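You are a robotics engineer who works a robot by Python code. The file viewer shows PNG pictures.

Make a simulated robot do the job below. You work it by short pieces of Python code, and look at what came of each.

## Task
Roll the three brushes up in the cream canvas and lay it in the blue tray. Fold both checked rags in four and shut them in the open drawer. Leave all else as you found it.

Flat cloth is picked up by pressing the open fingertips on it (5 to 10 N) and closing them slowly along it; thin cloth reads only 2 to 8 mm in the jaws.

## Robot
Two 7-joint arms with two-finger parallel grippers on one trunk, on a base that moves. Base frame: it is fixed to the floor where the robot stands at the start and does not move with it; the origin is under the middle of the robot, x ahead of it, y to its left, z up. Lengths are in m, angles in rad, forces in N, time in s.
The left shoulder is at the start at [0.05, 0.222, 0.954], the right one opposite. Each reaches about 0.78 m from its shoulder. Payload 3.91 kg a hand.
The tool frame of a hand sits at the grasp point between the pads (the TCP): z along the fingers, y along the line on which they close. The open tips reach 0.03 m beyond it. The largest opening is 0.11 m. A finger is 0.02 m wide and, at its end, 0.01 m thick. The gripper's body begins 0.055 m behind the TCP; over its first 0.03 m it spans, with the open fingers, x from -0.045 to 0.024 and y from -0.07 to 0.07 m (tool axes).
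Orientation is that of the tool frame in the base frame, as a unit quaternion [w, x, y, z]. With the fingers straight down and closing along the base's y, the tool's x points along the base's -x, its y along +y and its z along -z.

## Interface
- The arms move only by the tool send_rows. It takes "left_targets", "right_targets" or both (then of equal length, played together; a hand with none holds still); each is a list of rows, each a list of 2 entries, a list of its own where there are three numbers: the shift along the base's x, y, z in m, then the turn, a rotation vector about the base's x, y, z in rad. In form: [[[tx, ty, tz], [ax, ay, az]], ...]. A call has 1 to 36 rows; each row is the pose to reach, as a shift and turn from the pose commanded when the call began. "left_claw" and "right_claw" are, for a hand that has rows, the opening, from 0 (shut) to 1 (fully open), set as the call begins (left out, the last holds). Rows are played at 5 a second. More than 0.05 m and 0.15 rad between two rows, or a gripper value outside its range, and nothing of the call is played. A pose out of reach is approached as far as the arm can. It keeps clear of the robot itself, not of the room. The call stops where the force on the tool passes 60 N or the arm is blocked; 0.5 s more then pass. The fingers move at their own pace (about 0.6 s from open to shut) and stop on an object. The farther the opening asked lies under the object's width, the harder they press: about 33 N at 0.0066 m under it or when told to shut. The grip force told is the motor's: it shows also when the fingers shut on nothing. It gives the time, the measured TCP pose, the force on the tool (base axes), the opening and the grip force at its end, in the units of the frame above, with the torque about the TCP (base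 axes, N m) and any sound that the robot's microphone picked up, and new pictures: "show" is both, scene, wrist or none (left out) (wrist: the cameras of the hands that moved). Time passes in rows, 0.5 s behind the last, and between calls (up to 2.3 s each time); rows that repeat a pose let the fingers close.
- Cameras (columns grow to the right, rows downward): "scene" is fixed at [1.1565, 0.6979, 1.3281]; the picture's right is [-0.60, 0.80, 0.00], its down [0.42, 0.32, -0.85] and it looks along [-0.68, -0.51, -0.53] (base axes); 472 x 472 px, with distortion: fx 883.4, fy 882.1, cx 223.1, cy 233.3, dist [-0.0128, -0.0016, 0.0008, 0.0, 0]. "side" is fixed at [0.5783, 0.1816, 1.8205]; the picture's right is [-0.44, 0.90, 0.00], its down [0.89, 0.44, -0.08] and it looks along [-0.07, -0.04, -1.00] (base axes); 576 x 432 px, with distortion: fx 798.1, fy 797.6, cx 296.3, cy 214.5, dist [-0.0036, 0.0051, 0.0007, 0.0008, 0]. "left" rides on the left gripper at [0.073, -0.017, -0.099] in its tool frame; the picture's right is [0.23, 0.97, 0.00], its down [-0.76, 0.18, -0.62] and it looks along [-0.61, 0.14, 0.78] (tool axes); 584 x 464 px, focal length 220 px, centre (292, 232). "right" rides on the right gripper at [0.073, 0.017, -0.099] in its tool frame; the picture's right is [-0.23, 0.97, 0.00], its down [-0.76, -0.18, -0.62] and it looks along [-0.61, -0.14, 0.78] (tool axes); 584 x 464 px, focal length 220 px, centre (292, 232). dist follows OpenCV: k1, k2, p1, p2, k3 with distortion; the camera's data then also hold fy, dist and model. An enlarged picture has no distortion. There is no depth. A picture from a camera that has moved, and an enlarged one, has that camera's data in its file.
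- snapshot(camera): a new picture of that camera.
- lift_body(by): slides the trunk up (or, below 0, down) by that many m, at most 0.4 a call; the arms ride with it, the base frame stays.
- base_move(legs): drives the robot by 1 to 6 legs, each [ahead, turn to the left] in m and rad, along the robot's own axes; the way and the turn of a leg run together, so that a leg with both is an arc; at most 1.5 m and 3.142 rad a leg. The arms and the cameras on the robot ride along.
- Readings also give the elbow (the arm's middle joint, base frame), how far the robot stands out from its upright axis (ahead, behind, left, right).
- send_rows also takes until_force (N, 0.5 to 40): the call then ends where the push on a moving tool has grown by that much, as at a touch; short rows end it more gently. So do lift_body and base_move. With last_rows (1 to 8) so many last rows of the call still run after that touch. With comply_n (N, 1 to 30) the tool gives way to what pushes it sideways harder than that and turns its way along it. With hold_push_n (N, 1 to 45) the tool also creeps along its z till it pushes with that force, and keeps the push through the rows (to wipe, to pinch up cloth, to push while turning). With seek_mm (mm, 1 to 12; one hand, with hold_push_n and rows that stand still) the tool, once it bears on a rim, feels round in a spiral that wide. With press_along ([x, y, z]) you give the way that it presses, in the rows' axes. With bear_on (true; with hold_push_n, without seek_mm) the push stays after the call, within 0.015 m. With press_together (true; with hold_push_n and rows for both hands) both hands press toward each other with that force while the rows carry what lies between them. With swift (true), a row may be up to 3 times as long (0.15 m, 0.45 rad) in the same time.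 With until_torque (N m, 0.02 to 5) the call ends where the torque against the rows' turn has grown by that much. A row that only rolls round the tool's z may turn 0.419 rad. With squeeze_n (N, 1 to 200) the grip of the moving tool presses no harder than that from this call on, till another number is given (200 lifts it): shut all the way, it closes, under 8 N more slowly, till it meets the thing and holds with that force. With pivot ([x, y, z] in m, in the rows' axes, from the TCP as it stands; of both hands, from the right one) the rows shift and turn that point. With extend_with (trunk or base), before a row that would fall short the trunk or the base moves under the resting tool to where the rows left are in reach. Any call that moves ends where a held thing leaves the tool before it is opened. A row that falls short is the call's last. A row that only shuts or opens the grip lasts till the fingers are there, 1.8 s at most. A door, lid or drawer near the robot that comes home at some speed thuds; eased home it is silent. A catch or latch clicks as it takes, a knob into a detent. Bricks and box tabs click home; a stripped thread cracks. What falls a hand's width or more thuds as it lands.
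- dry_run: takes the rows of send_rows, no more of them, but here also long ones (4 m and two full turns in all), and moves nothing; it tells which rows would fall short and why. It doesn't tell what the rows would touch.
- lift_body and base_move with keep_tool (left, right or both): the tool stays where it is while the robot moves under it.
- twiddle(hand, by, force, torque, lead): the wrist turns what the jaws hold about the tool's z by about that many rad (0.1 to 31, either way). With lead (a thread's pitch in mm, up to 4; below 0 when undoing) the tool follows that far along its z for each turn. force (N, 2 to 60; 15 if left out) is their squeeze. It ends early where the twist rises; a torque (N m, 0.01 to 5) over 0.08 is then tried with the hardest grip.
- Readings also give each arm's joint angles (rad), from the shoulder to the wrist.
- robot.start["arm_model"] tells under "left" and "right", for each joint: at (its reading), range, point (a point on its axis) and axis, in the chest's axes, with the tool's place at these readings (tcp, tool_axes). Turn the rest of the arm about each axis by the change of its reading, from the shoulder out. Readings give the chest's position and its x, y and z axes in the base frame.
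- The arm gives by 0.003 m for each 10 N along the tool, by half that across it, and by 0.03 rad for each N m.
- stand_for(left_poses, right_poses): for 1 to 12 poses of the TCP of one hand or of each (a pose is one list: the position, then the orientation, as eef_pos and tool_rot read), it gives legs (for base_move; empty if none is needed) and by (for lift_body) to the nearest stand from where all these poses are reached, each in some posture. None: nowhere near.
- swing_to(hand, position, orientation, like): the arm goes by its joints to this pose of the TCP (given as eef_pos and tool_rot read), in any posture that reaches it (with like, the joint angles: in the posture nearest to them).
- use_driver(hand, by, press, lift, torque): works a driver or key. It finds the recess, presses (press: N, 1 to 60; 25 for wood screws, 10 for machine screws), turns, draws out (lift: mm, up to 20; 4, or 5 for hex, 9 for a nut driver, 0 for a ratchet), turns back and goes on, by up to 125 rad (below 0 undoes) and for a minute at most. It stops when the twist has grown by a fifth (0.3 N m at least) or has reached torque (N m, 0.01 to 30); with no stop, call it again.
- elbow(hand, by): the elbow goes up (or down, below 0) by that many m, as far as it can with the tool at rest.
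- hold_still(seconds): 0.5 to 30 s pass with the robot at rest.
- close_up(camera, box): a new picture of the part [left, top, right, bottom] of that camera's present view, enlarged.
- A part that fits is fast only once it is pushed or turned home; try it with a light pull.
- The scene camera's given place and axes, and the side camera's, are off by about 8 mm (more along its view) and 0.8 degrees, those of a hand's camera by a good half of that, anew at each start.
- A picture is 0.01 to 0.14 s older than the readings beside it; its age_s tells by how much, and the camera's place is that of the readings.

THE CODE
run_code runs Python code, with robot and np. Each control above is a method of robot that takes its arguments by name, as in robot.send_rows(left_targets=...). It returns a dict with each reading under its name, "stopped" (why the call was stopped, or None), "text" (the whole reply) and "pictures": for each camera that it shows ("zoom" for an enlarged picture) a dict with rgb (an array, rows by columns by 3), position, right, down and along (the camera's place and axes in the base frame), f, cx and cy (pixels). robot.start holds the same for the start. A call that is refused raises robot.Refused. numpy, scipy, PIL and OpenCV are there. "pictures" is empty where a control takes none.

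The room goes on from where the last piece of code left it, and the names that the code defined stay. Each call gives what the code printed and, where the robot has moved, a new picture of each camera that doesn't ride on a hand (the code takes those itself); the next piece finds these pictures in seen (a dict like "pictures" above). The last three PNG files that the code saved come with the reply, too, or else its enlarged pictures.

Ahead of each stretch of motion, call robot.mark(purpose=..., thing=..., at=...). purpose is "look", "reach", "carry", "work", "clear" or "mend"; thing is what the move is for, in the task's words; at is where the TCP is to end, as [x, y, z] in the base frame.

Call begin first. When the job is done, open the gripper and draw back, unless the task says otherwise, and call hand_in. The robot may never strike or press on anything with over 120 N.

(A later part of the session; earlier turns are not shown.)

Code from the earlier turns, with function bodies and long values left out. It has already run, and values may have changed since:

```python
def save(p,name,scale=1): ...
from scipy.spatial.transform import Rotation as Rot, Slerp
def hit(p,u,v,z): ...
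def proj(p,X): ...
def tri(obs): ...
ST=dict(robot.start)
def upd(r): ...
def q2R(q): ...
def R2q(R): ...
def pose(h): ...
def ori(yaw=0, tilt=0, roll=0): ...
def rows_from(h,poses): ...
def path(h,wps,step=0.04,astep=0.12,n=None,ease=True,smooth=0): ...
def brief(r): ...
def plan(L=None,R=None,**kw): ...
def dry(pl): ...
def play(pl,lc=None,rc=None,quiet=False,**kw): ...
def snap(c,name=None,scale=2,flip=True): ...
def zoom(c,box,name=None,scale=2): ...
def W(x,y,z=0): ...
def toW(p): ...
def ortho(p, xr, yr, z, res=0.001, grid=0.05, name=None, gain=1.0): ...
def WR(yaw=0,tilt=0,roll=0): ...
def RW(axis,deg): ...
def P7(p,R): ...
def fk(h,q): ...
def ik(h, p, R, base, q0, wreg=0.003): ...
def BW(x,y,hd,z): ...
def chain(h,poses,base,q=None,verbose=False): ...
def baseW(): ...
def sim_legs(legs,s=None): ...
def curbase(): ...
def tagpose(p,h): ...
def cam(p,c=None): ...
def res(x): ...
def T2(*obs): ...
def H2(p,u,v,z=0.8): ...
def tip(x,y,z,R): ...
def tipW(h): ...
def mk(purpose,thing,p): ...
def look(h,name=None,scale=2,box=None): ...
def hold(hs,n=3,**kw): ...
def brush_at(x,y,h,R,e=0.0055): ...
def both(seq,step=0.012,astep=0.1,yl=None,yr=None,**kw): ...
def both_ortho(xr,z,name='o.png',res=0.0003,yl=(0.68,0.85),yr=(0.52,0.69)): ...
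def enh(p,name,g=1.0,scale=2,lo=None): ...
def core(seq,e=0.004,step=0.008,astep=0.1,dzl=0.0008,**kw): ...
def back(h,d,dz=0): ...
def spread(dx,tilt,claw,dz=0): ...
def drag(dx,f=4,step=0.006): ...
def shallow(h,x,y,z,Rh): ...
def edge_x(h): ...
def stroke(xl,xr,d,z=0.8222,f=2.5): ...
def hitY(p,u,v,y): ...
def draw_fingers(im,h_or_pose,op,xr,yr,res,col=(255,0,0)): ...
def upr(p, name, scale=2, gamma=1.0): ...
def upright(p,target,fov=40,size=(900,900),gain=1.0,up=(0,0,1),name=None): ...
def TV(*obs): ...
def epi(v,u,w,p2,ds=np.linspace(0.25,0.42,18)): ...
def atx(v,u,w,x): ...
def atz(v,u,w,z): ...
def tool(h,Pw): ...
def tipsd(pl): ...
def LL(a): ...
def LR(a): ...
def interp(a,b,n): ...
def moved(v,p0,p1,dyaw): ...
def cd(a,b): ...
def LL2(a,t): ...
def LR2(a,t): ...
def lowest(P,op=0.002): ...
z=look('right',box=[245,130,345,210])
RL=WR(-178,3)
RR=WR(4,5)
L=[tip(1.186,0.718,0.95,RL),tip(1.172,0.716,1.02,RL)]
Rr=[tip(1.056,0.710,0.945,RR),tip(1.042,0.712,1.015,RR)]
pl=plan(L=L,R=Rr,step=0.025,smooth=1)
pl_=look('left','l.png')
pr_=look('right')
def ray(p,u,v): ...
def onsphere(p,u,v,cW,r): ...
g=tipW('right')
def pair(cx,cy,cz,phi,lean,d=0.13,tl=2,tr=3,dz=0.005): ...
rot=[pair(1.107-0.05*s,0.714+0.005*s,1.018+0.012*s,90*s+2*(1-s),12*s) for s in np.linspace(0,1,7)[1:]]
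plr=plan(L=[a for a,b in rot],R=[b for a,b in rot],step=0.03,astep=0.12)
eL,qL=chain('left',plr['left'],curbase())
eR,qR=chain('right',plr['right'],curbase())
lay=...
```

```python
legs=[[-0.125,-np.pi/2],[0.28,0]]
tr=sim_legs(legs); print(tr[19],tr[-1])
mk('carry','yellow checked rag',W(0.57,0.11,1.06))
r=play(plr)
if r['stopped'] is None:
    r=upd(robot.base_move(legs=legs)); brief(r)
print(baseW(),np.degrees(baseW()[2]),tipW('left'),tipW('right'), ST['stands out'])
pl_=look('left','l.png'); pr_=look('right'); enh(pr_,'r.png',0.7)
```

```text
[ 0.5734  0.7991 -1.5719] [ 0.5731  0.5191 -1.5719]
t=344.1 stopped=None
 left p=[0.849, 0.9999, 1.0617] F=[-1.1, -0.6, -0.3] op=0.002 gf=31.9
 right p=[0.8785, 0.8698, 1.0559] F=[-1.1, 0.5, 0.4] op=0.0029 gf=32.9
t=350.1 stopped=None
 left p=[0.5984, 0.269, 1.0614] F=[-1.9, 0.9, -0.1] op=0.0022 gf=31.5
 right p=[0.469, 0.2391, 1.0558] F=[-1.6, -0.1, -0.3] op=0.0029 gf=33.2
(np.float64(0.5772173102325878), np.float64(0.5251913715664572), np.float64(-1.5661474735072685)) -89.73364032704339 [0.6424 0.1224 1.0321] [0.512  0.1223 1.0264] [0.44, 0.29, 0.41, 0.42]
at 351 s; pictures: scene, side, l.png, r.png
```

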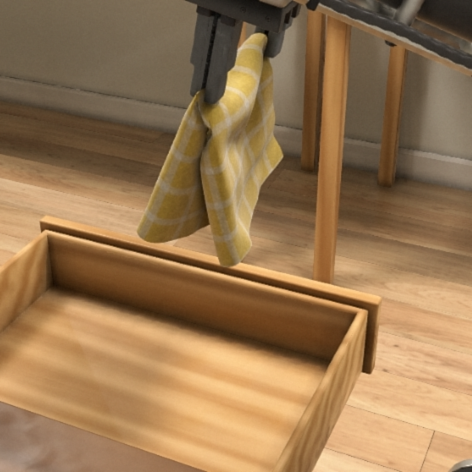

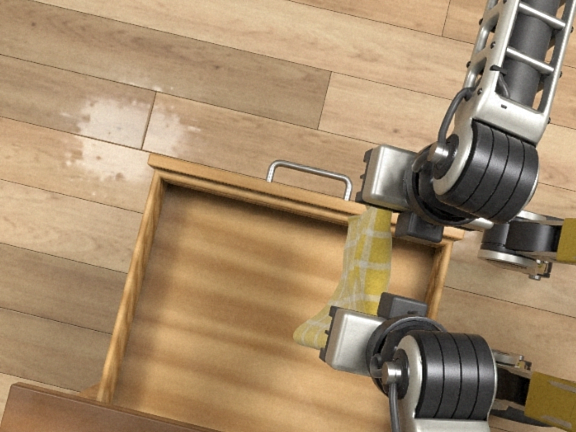

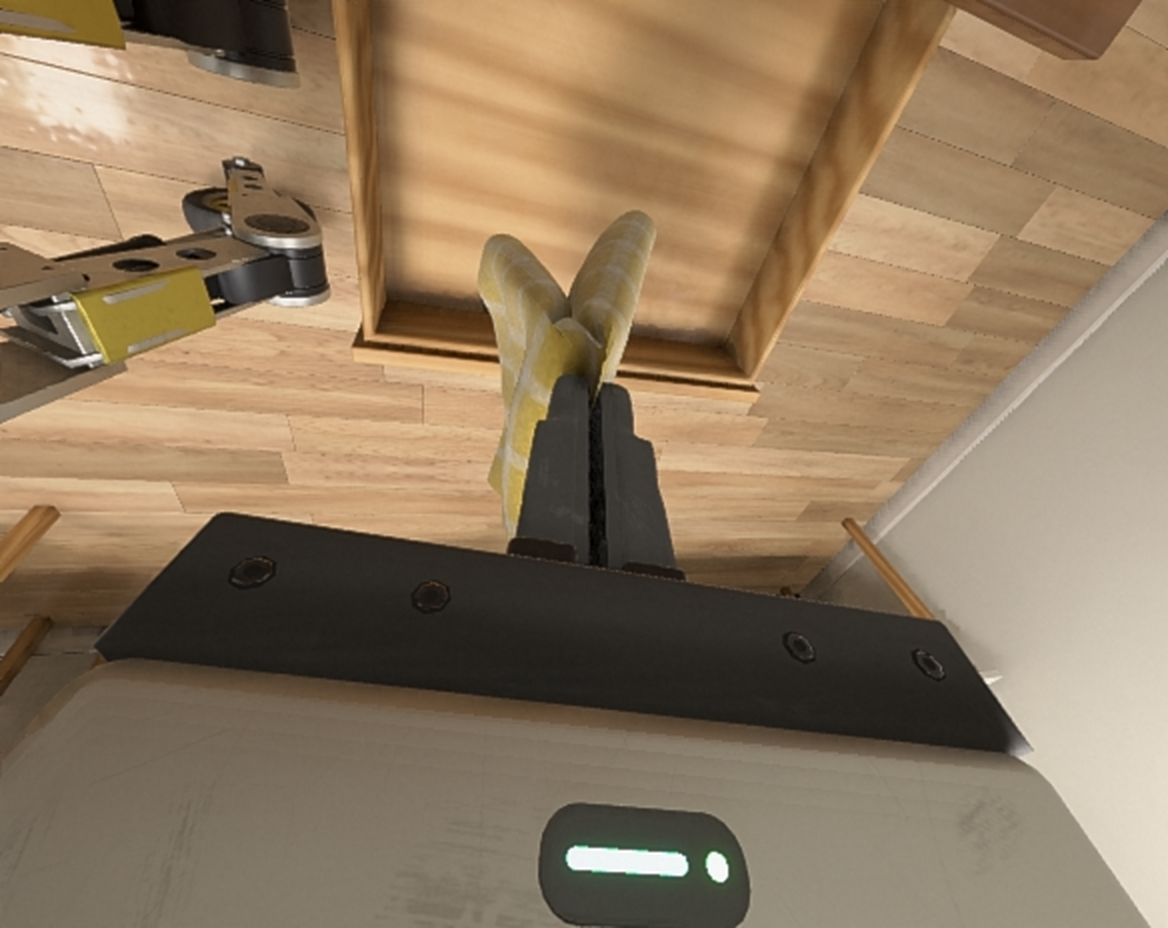

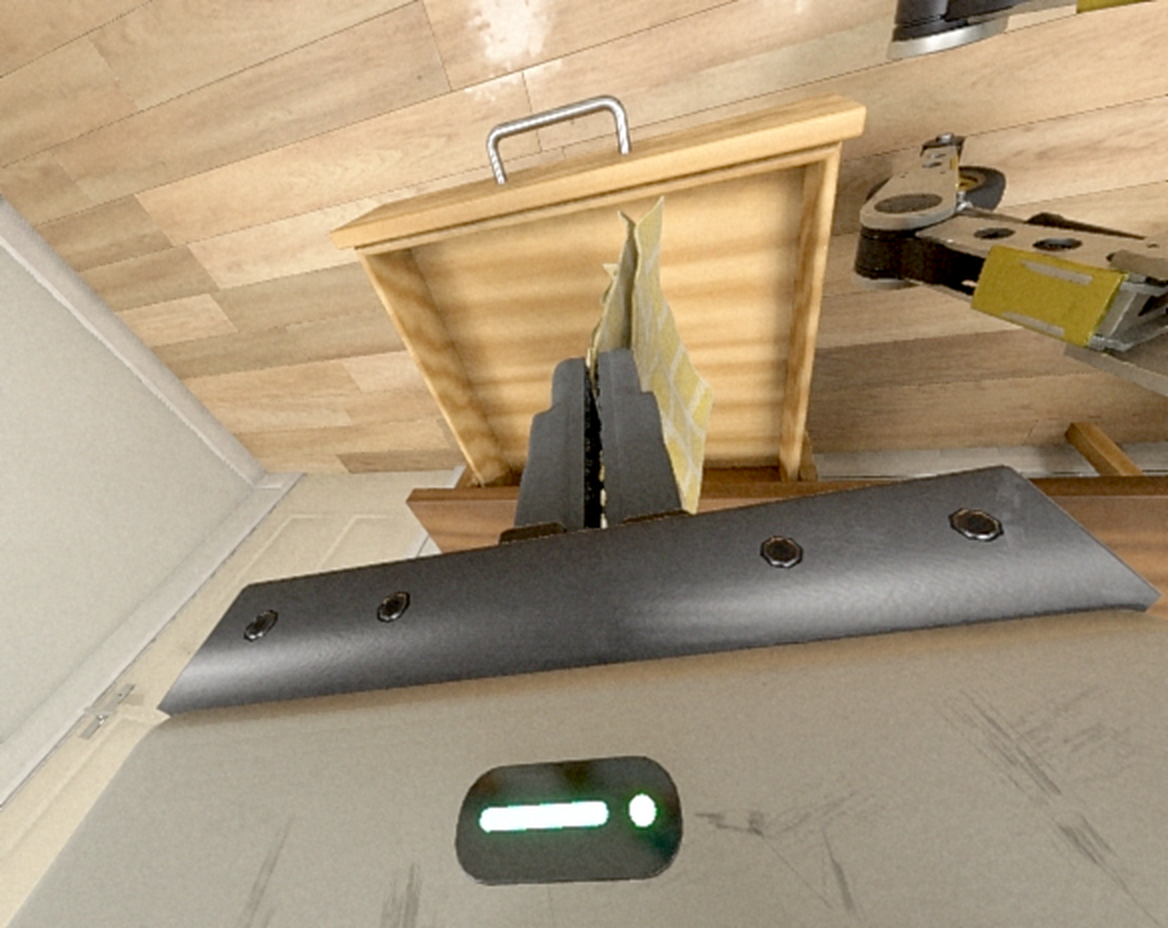

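```python
pl_=look('left','l.png'); pr_=look('right'); enh(pr_,'r.png',0.7)
print(ST['t'],baseW(),tipW('left'),tipW('right'),ST['left_opening'],ST['right_opening'],ST['chest position'])
print('knee',TV((pl_,280,222),(pr_,908,204)))
print('front panel near corner',TV((pl_,355,347),(pr_,864,108)))
print('front panel far corner',TV((pl_,762,388),(pr_,333,231)))
print('inner floor corner near',TV((pl_,387,298),(pr_,803,168)))
print('inner floor corner far',TV((pl_,733,338),(pr_,412,250)))
ortho(cam(pl_),(0.42,0.90),(-0.26,0.34),0.746,0.0007,0.05,'o1.png')
```

```text
350.1 (np.float64(0.5772173102325878), np.float64(0.5251913715664572), np.float64(-1.5661474735072685)) [0.6424 0.1224 1.0321] [0.512  0.1223 1.0264] 0.0022 0.0029 [0.4436, 0.6413, 1.1529]
Traceback (most recent call last):
  File "code150", line 3, in <module>
    print('knee',TV((pl_,280,222),(pr_,908,204)))
                 ~~^^^^^^^^^^^^^^^^^^^^^^^^^^^^^
  File "code80", line 5, in TV
    X,e=tri(o); return np.round(toW(X),4),np.array(e).ravel()
        ~~~^^^
  File "code2", line 16, in tri
    d=ray(p,u,v);M=np.eye(3)-np.outer(d,d);A+=M;b+=M@np.array(p['position'])
                   ~~~~~~~~~^~~~~~~~~~~~~~
ValueError: operands could not be broadcast together with shapes (3,3) (6,6)
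at 353 s; pictures: l.png, r.png
```

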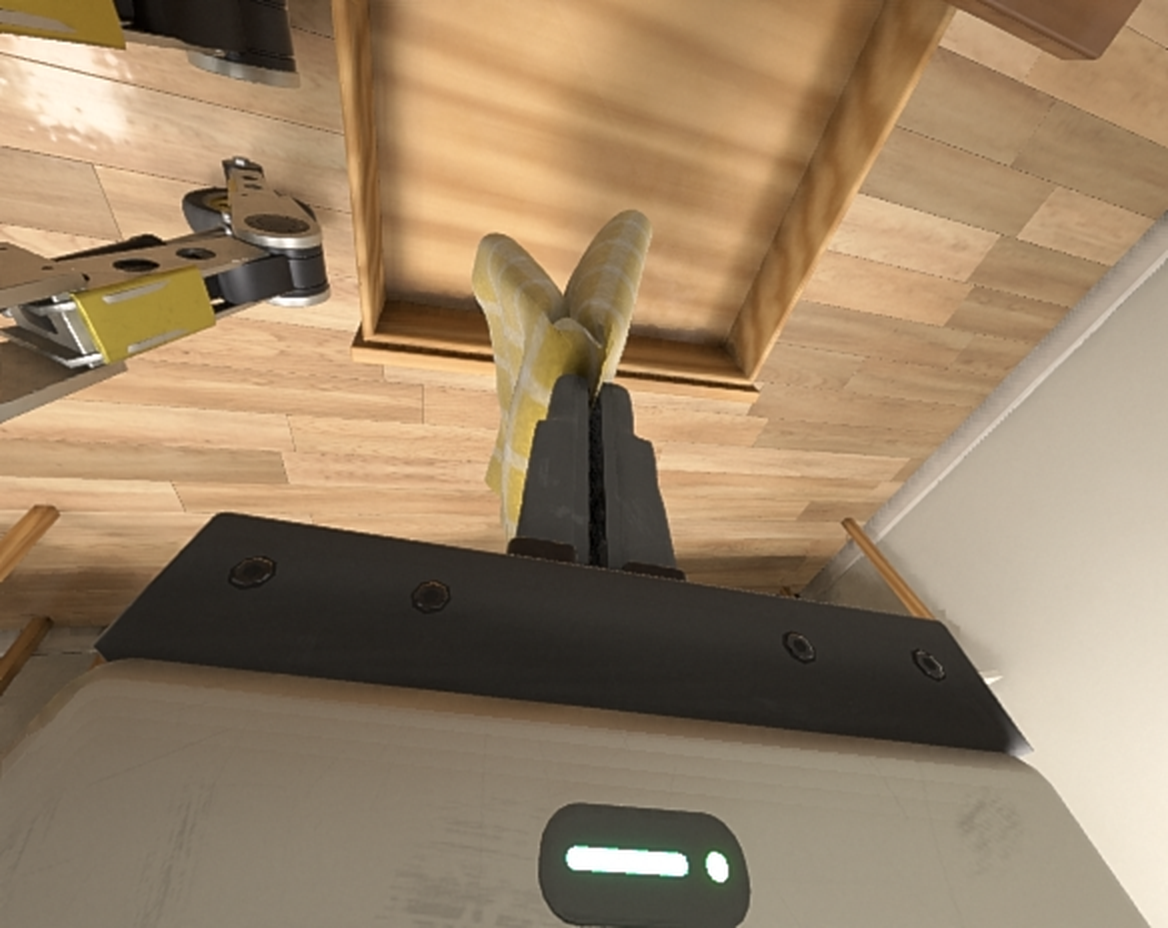

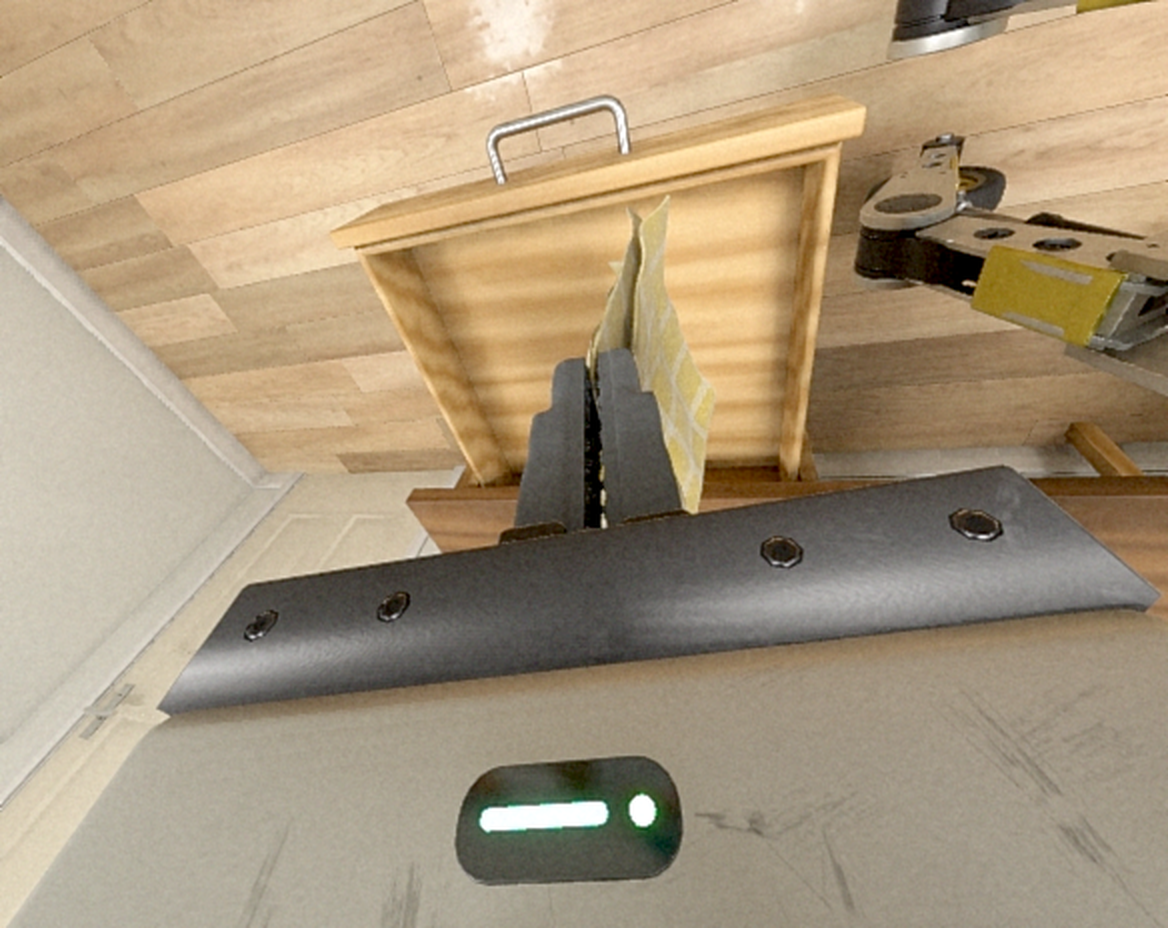

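```python
def ray(p,u,v):
    x=(u-p['cx'])/p['f']; y=(v-p['cy'])/p.get('fy',p['f'])
    d=np.array(p['along'])+x*np.array(p['right'])+y*np.array(p['down'])
    return d/np.linalg.norm(d)
def onsphere(p,u,v,cW,r):
    cc=cam(p); o=np.array(cc['position']); d=ray(cc,u/2,v/2); c=W(*cW); b=(c-o)@d; q=b*b-((c-o)@(c-o)-r*r)
    return toW(o+d*(b+np.sqrt(max(q,0))))
print('knee',TV((pl_,280,222),(pr_,908,204)))
print('front panel near corner',TV((pl_,355,347),(pr_,864,108)))
print('front panel far corner',TV((pl_,762,388),(pr_,333,231)))
print('inner floor corner near',TV((pl_,387,298),(pr_,803,168)))
print('inner floor corner far',TV((pl_,733,338),(pr_,412,250)))
print('table corner',H2(pl_,1104,55,0.8),H2(pr_,410,490,0.8))
a=ortho(cam(pl_),(0.42,0.90),(-0.28,0.34),0.746,0.0007,0.05,'o1.png')
b=ortho(cam(pr_),(0.42,0.90),(-0.28,0.34),0.746,0.0007,0.05,'o2.png',1.4)
```

```text
knee (array([0.5785, 0.3153, 0.6917]), array([-0.6, -0. , -0.6,  0.1]))
front panel near corner (array([0.4972, 0.2568, 0.7464]), array([-1.2,  0. , -1.7,  0.4]))
front panel far corner (array([ 0.4953, -0.1977,  0.7339]), array([-0.9, -0.4, -1.2,  0.5]))
inner floor corner near (array([0.5324, 0.2305, 0.7094]), array([-0.1,  0. , -0.1,  0. ]))
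inner floor corner far (array([ 0.5358, -0.1543,  0.691 ]), array([-1.8, -0.6, -1.9,  0.8]))
table corner [ 0.8213 -0.2662  0.8   ] [ 0.7936 -0.2405  0.8   ]
at 353 s; pictures: o1.png, o2.png
```

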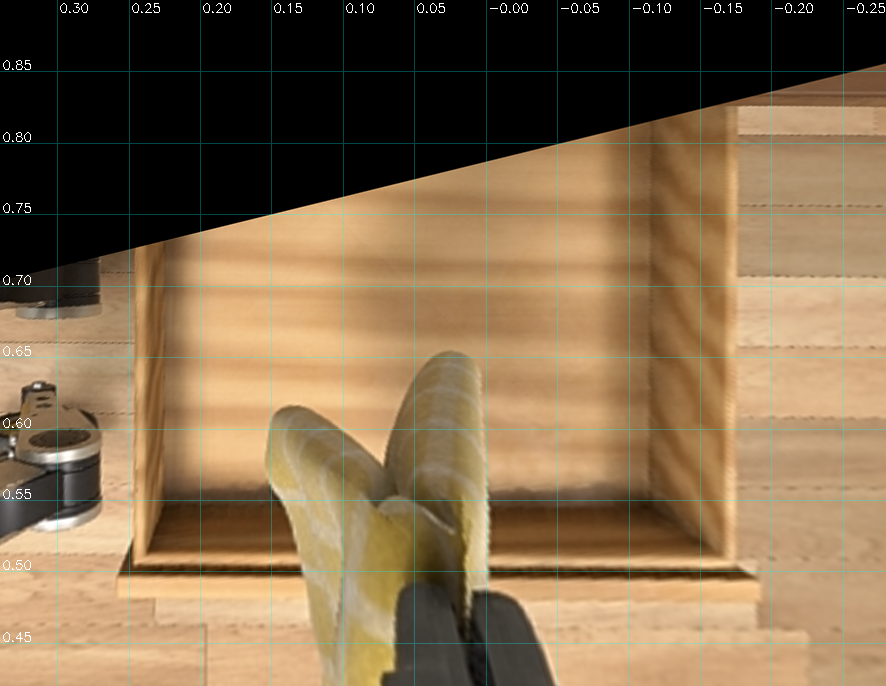

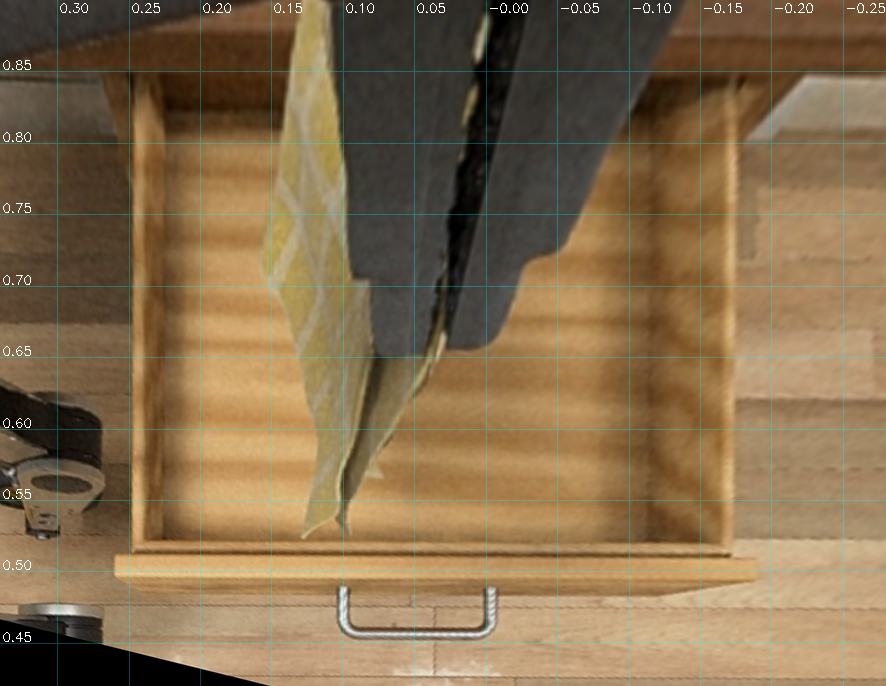

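```python
print('drum front',TV((pl_,326,268),(pr_,858,255)))
zs=zoom('side',[456,180,576,290]); save(zs,'zs.png',2)
zl=look('left','zl.png',box=[80,60,190,170]); zr=look('right'  ,box=[410,55,520,165]); enh(zr,'zr.png',0.7)
```

```text
drum front (array([0.5794, 0.2606, 0.781 ]), array([-0.,  0., -0., -0.]))
at 353 s; pictures: zs.png, zl.png, zr.png
```

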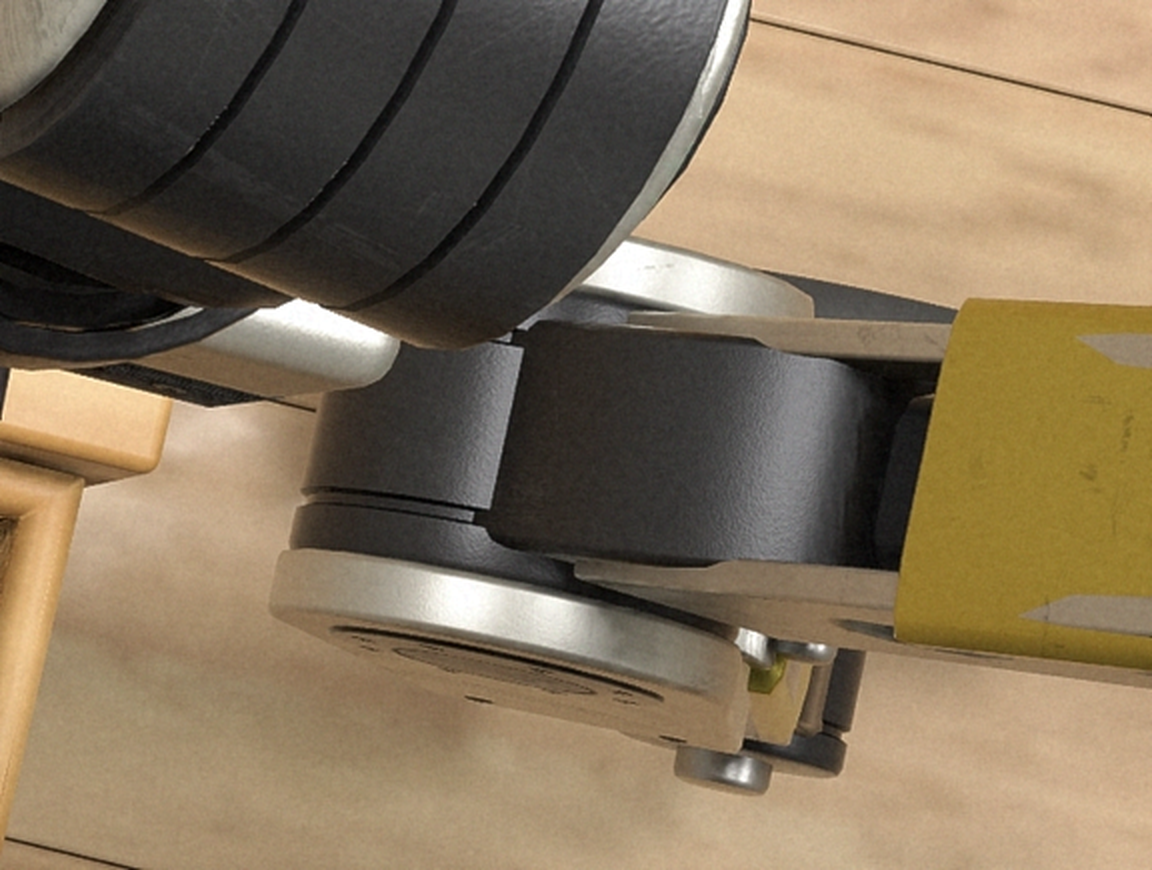

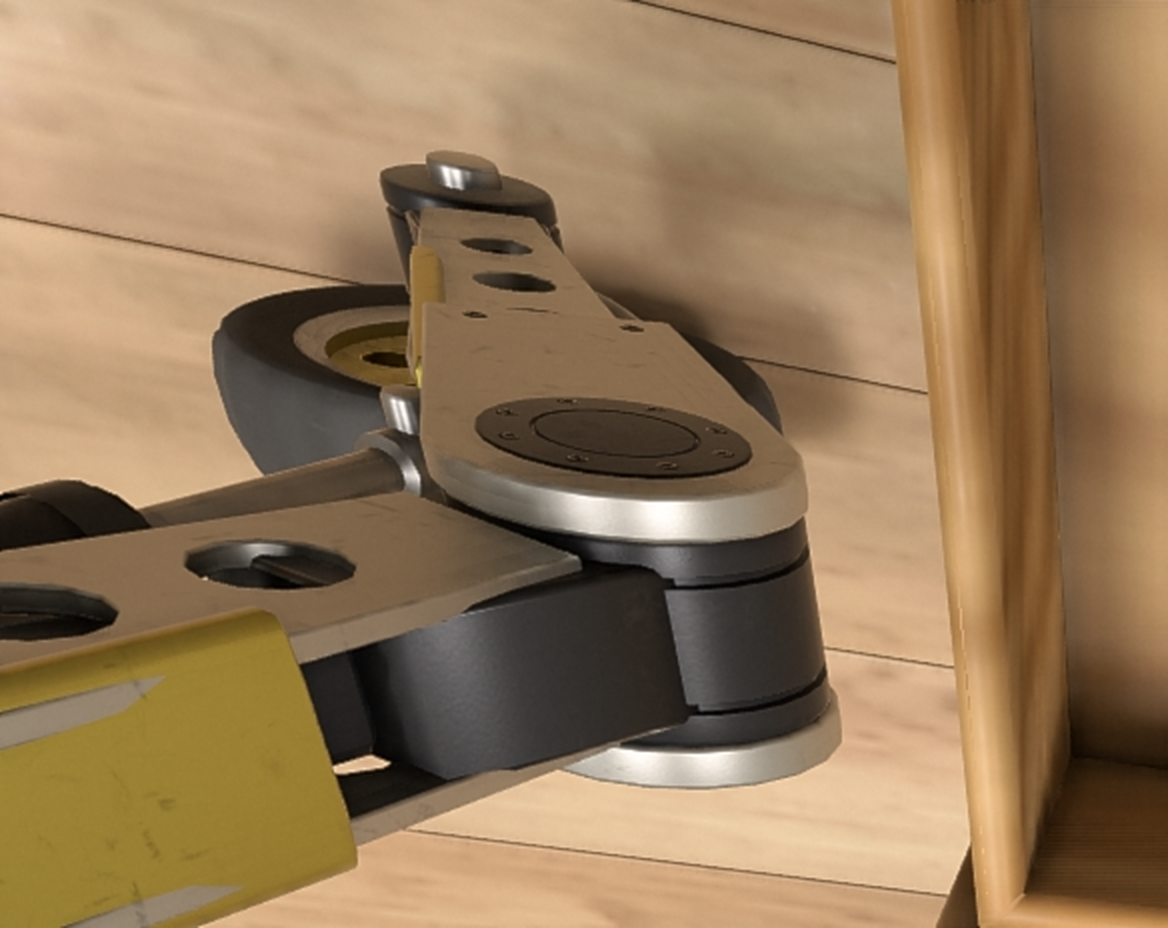

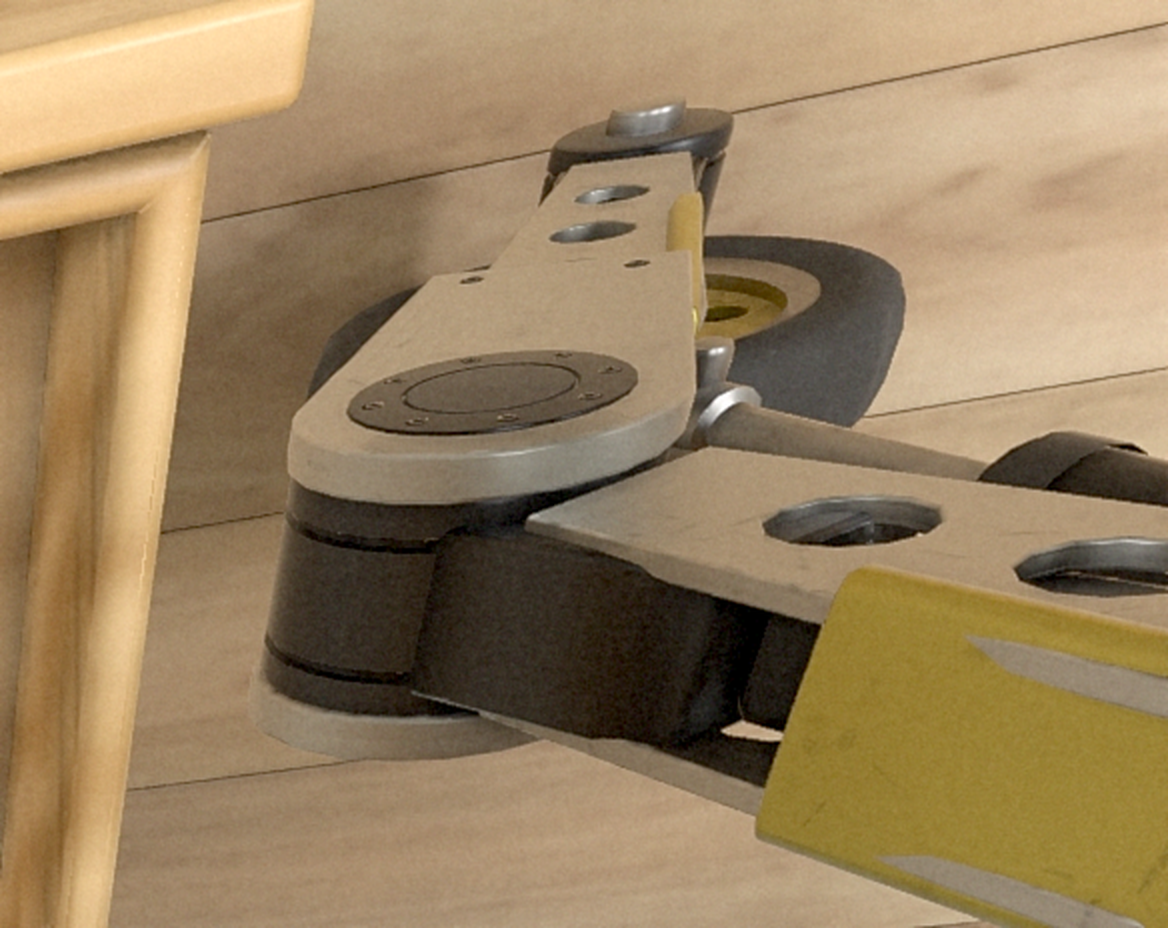

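```python
print('right knee inner disc',TV((zl,615,433),(zs,493/2,672/2)))
wp=[pair(0.61,0.03,0.99,0,16),pair(0.635,-0.06,0.90,0,20),pair(0.635,-0.115,0.845,0,22)]
pl=plan(L=[a for a,b in wp],R=[b for a,b in wp],step=0.03,smooth=1)
print(len(pl['left']),dry(pl)['text'][:400]); print(tipsd(pl))
print(chain('left',pl['left'][::2],curbase(),verbose=True)[0])
print(chain('right',pl['right'][::2],curbase(),verbose=True)[0])
```

```text
right knee inner disc (array([0.5006, 0.3955, 0.4459]), array([5.2, 2.1, 5.9, 3.2]))
DRY every row is in reach
12 every row is in reach
[0.13, 0.13, 0.13, 0.13, 0.13, 0.13, 0.13, 0.13, 0.13, 0.13, 0.13, 0.13]
[ 2.04  0.52 -1.79  1.95  1.74 -1.37 -0.19] 0 elbow [0.9303 0.2364 1.2692]
[ 1.97  0.53 -1.85  1.83  1.65 -1.31 -0.31] 0 elbow [0.9343 0.231  1.2521]
[ 1.9   0.52 -1.89  1.7   1.58 -1.23 -0.41] 0 elbow [0.9319 0.2227 1.2326]
[ 1.8   0.49 -1.93  1.56  1.51 -1.14 -0.49] 0 elbow [0.9235 0.2123 1.2087]
[ 1.7   0.44 -1.95  1.37  1.47 -1.04 -0.58] 0 elbow [0.9079 0.2013 1.1821]
[ 1.59  0.33 -1.95  1.12  1.48 -0.95 -0.7 ] 0 elbow [0.8789 0.19   1.15  ]
[0, 0, 0, 0, 0, 0]
[ 1.67  0.51 -1.4   1.94  1.52 -1.67 -0.15] 0 elbow [0.227  0.2066 1.1823]
[ 1.63  0.43 -1.45  1.76  1.42 -1.59 -0.25] 0 elbow [0.2496 0.1962 1.1727]
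[ 1.59  0.35 -1.5   1.58  1.33 -1.5  -0.34] 0 elbow [0.2727 0.188  1.1589]
[ 1.52  0.27 -1.55  1.4   1.25 -1.39 -0.42] 0 elbow [0.2962 0.1826 1.14  ]
[ 1.46  0.17 -1.58  1.17  1.2  -1.27 -0.52] 0 elbow [0.3252 0.1799 1.12  ]
[ 1.39  0.05 -1.6   0.86  1.19 -1.14 -0.67] 0 elbow [0.3614 0.1818 1.099 ]
[0, 0, 0, 0, 0, 0]
at 353 s; pictures: scene, side
```

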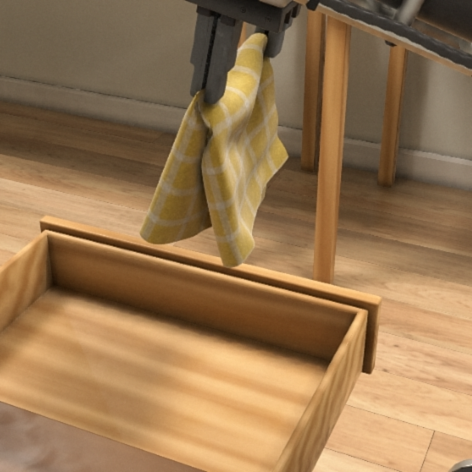

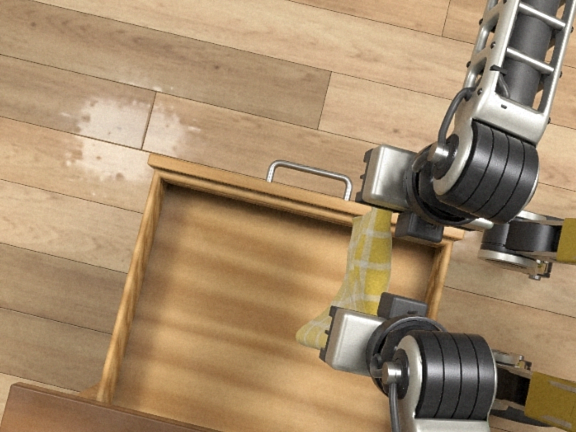

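```python
wp=[pair(0.615,0.03,0.98,0,15),pair(0.637,-0.05,0.878,0,18),pair(0.637,-0.112,0.848,0,20)]
pl=plan(L=[a for a,b in wp],R=[b for a,b in wp],step=0.03,smooth=0.7)
d=dry(pl); assert 'every row' in d['text']
mk('carry','yellow checked rag',wp[-1][1][0])
r=play(pl)
pl_=look('left','l.png'); pr_=look('right'); enh(pr_,'r.png',0.7)
print(tipW('left'),tipW('right'))
```

```text
DRY every row is in reach
t=355.8 stopped=None
 left p=[0.7073, 0.0577, 0.8787] F=[0.3, 2.6, -0.6] op=0.0022 gf=31.8
 right p=[0.5787, 0.0287, 0.8737] F=[-0.4, 2.1, 2.0] op=0.0029 gf=33.2
[ 0.7013 -0.1118  0.8505] [ 0.5721 -0.1114  0.8455]
at 357 s; pictures: scene, side, l.png, r.png
```

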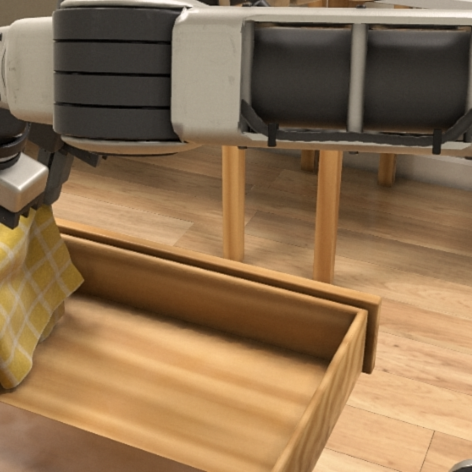

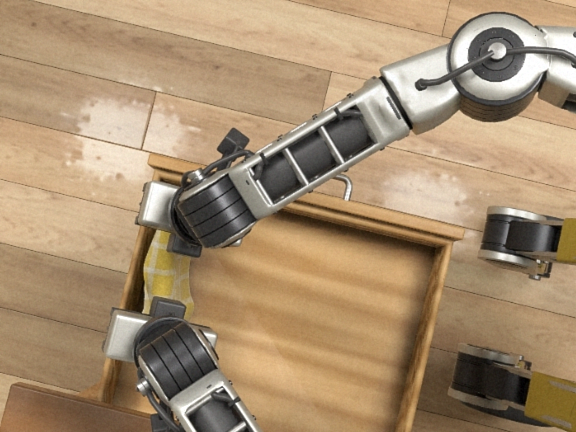

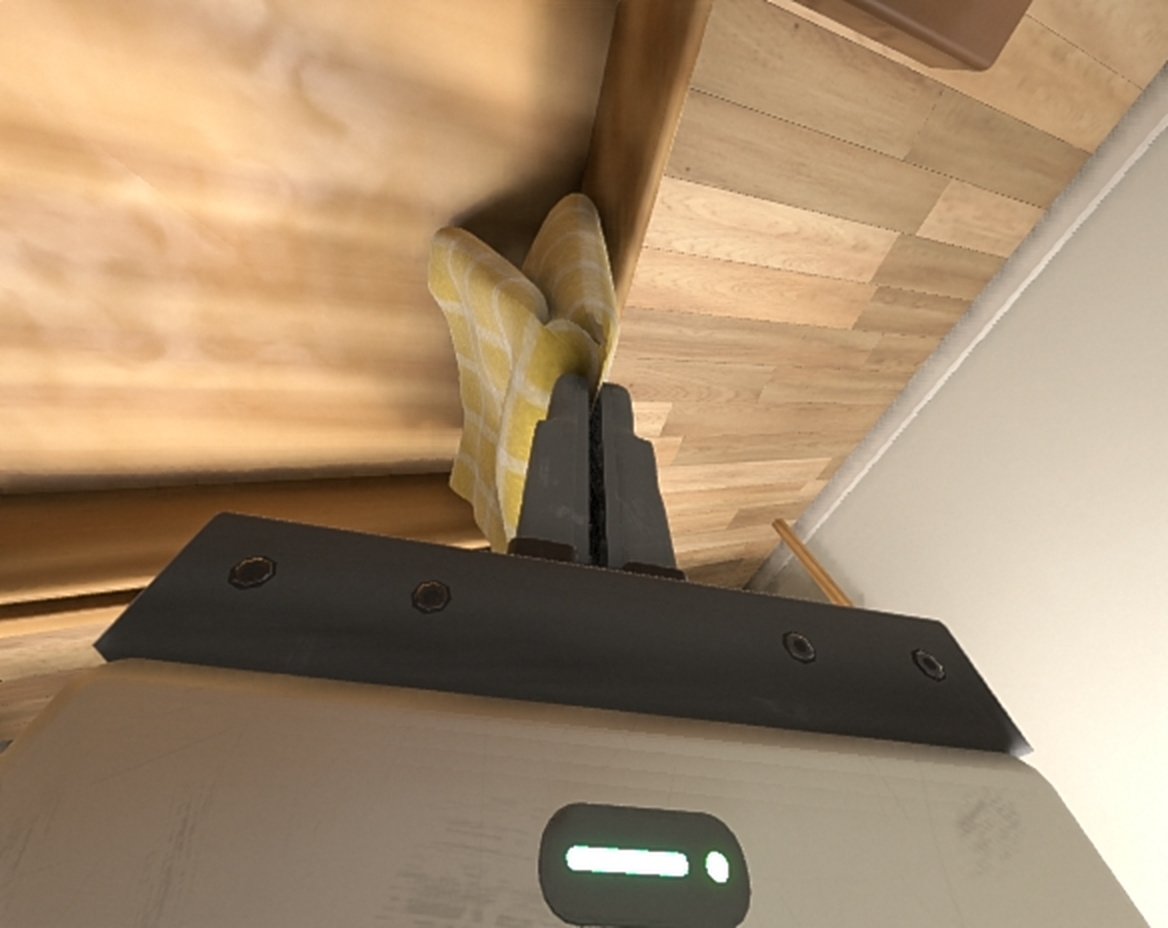

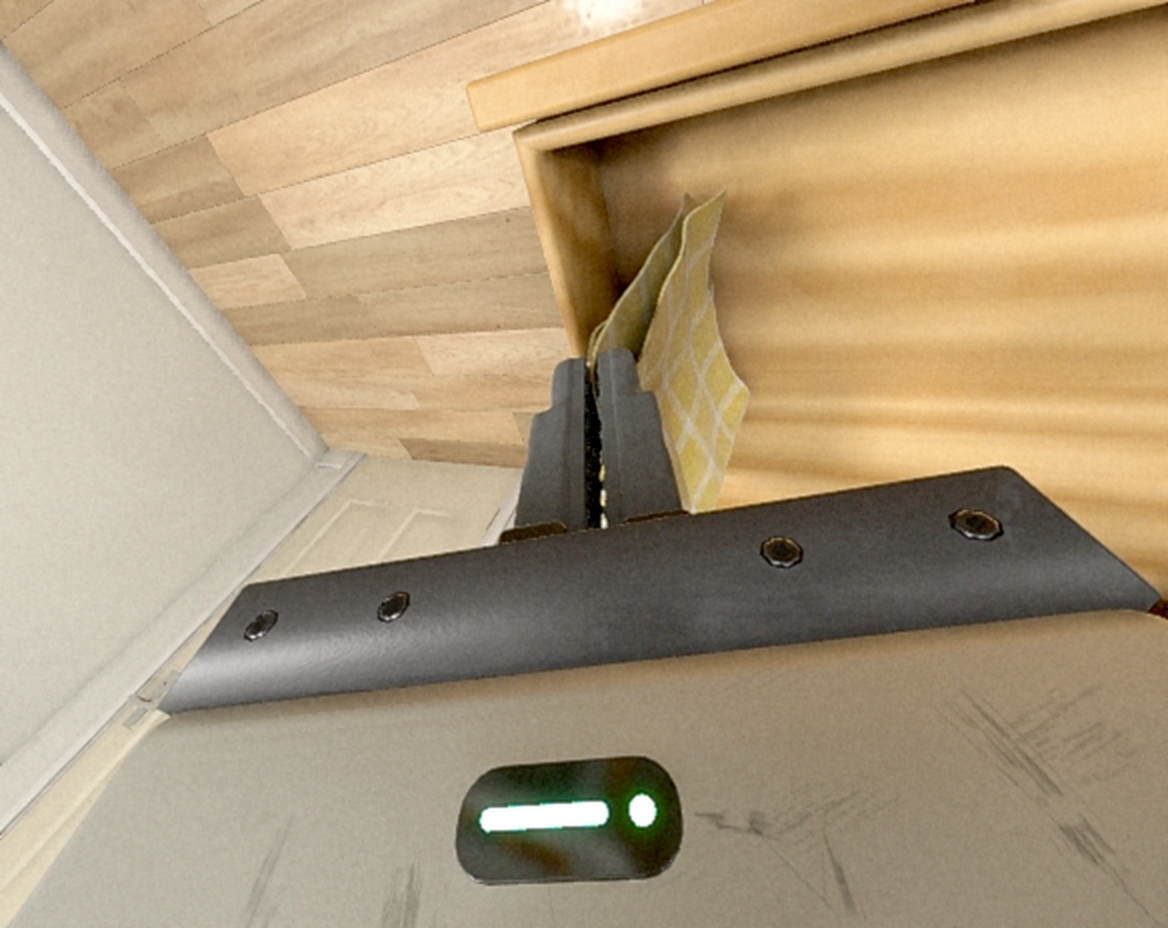

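```python
sc=snap('scene'); zsc=zoom('scene',[0,200,130,400]); save(zsc,'zs.png',2)
print('crease end',TV((pl_,443,230),(sc,10,389)))
print('open corner',TV((pr_,724,191),(sc,84,281)),TV((pl_,450,485),(pr_,724,191)))
g=tipW('left')
for r_ in (0.15,0.165): print(r_,onsphere(pl_,443,230,g,r_),onsphere(pl_,580,196,g,r_))
# floor height from the wall foot: far wall inner face y=-0.165, front inner x=0.52
for z in (0.66,0.67,0.68): print(z,H2(pl_,600,100,z),H2(pr_,600,145,z),H2(pl_,100,487,z))
print('rim',H2(pr_,541,153,0.746),H2(pl_,665,80,0.746),H2(pl_,704,10,0.746))
```

```text
crease end (array([ 0.7069, -0.0857,  0.6781]), array([ 3.8, -4.2,  5.7, -2.2]))
open corner (array([ 0.5533, -0.0872,  0.7208]), array([-2.3,  1.7,  1.9,  0.3])) (array([ 0.5498, -0.0839,  0.7313]), array([-0.,  0.,  0., -0.]))
0.15 [ 0.7091 -0.079   0.7043] [ 0.7369 -0.1474  0.7092]
0.165 [ 0.7048 -0.0805  0.6885] [ 0.7343 -0.153   0.6942]
0.66 [ 0.7767 -0.1667  0.66  ] [ 0.5316 -0.1612  0.66  ] [0.4993 0.1417 0.66  ]
0.67 [ 0.7768 -0.1629  0.67  ] [ 0.5305 -0.1577  0.67  ] [0.5086 0.1352 0.67  ]
0.68 [ 0.7768 -0.1592  0.68  ] [ 0.5293 -0.1542  0.68  ] [0.5179 0.1287 0.68  ]
rim [ 0.5193 -0.1584  0.746 ] [ 0.7894 -0.1603  0.746 ] [ 0.8119 -0.1689  0.746 ]
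at 358 s; pictures: zs.png
```

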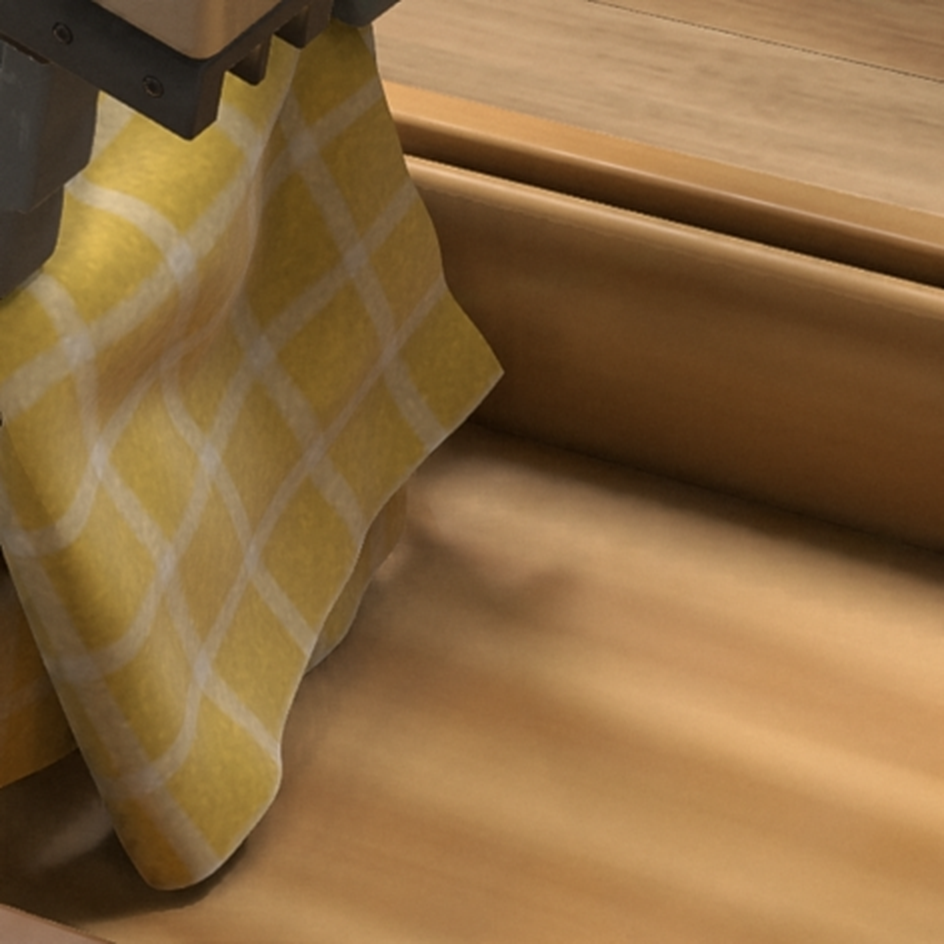

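```python
wp=[pair(0.637,-0.095,0.832,0,22),pair(0.636,-0.04,0.815,0,26),pair(0.634,0.03,0.787,0,29),pair(0.632,0.085,0.757,0,28)]
pl=plan(L=[a for a,b in wp],R=[b for a,b in wp],step=0.022,smooth=0.7)
d=dry(pl); assert 'every row' in d['text']
mk('work','yellow checked rag',wp[-1][1][0])
r=play(pl)
pl_=look('left','l.png'); pr_=look('right'); enh(pr_,'r.png',0.7)
zsc=zoom('scene',[0,200,272,472]); save(zsc,'zs.png',2)
print(tipW('left'),tipW('right'))
```

```text
DRY every row is in reach
t=360.9 stopped=None
 left p=[0.6594, 0.2523, 0.786] F=[0.9, 1.3, -1.3] op=0.0022 gf=32.0
 right p=[0.5293, 0.2222, 0.7813] F=[-0.5, -0.5, 2.5] op=0.0029 gf=33.4
[0.6981 0.0845 0.7596] [0.567  0.0842 0.7549]
at 361 s; pictures: scene, side, l.png, r.png, zs.png
```

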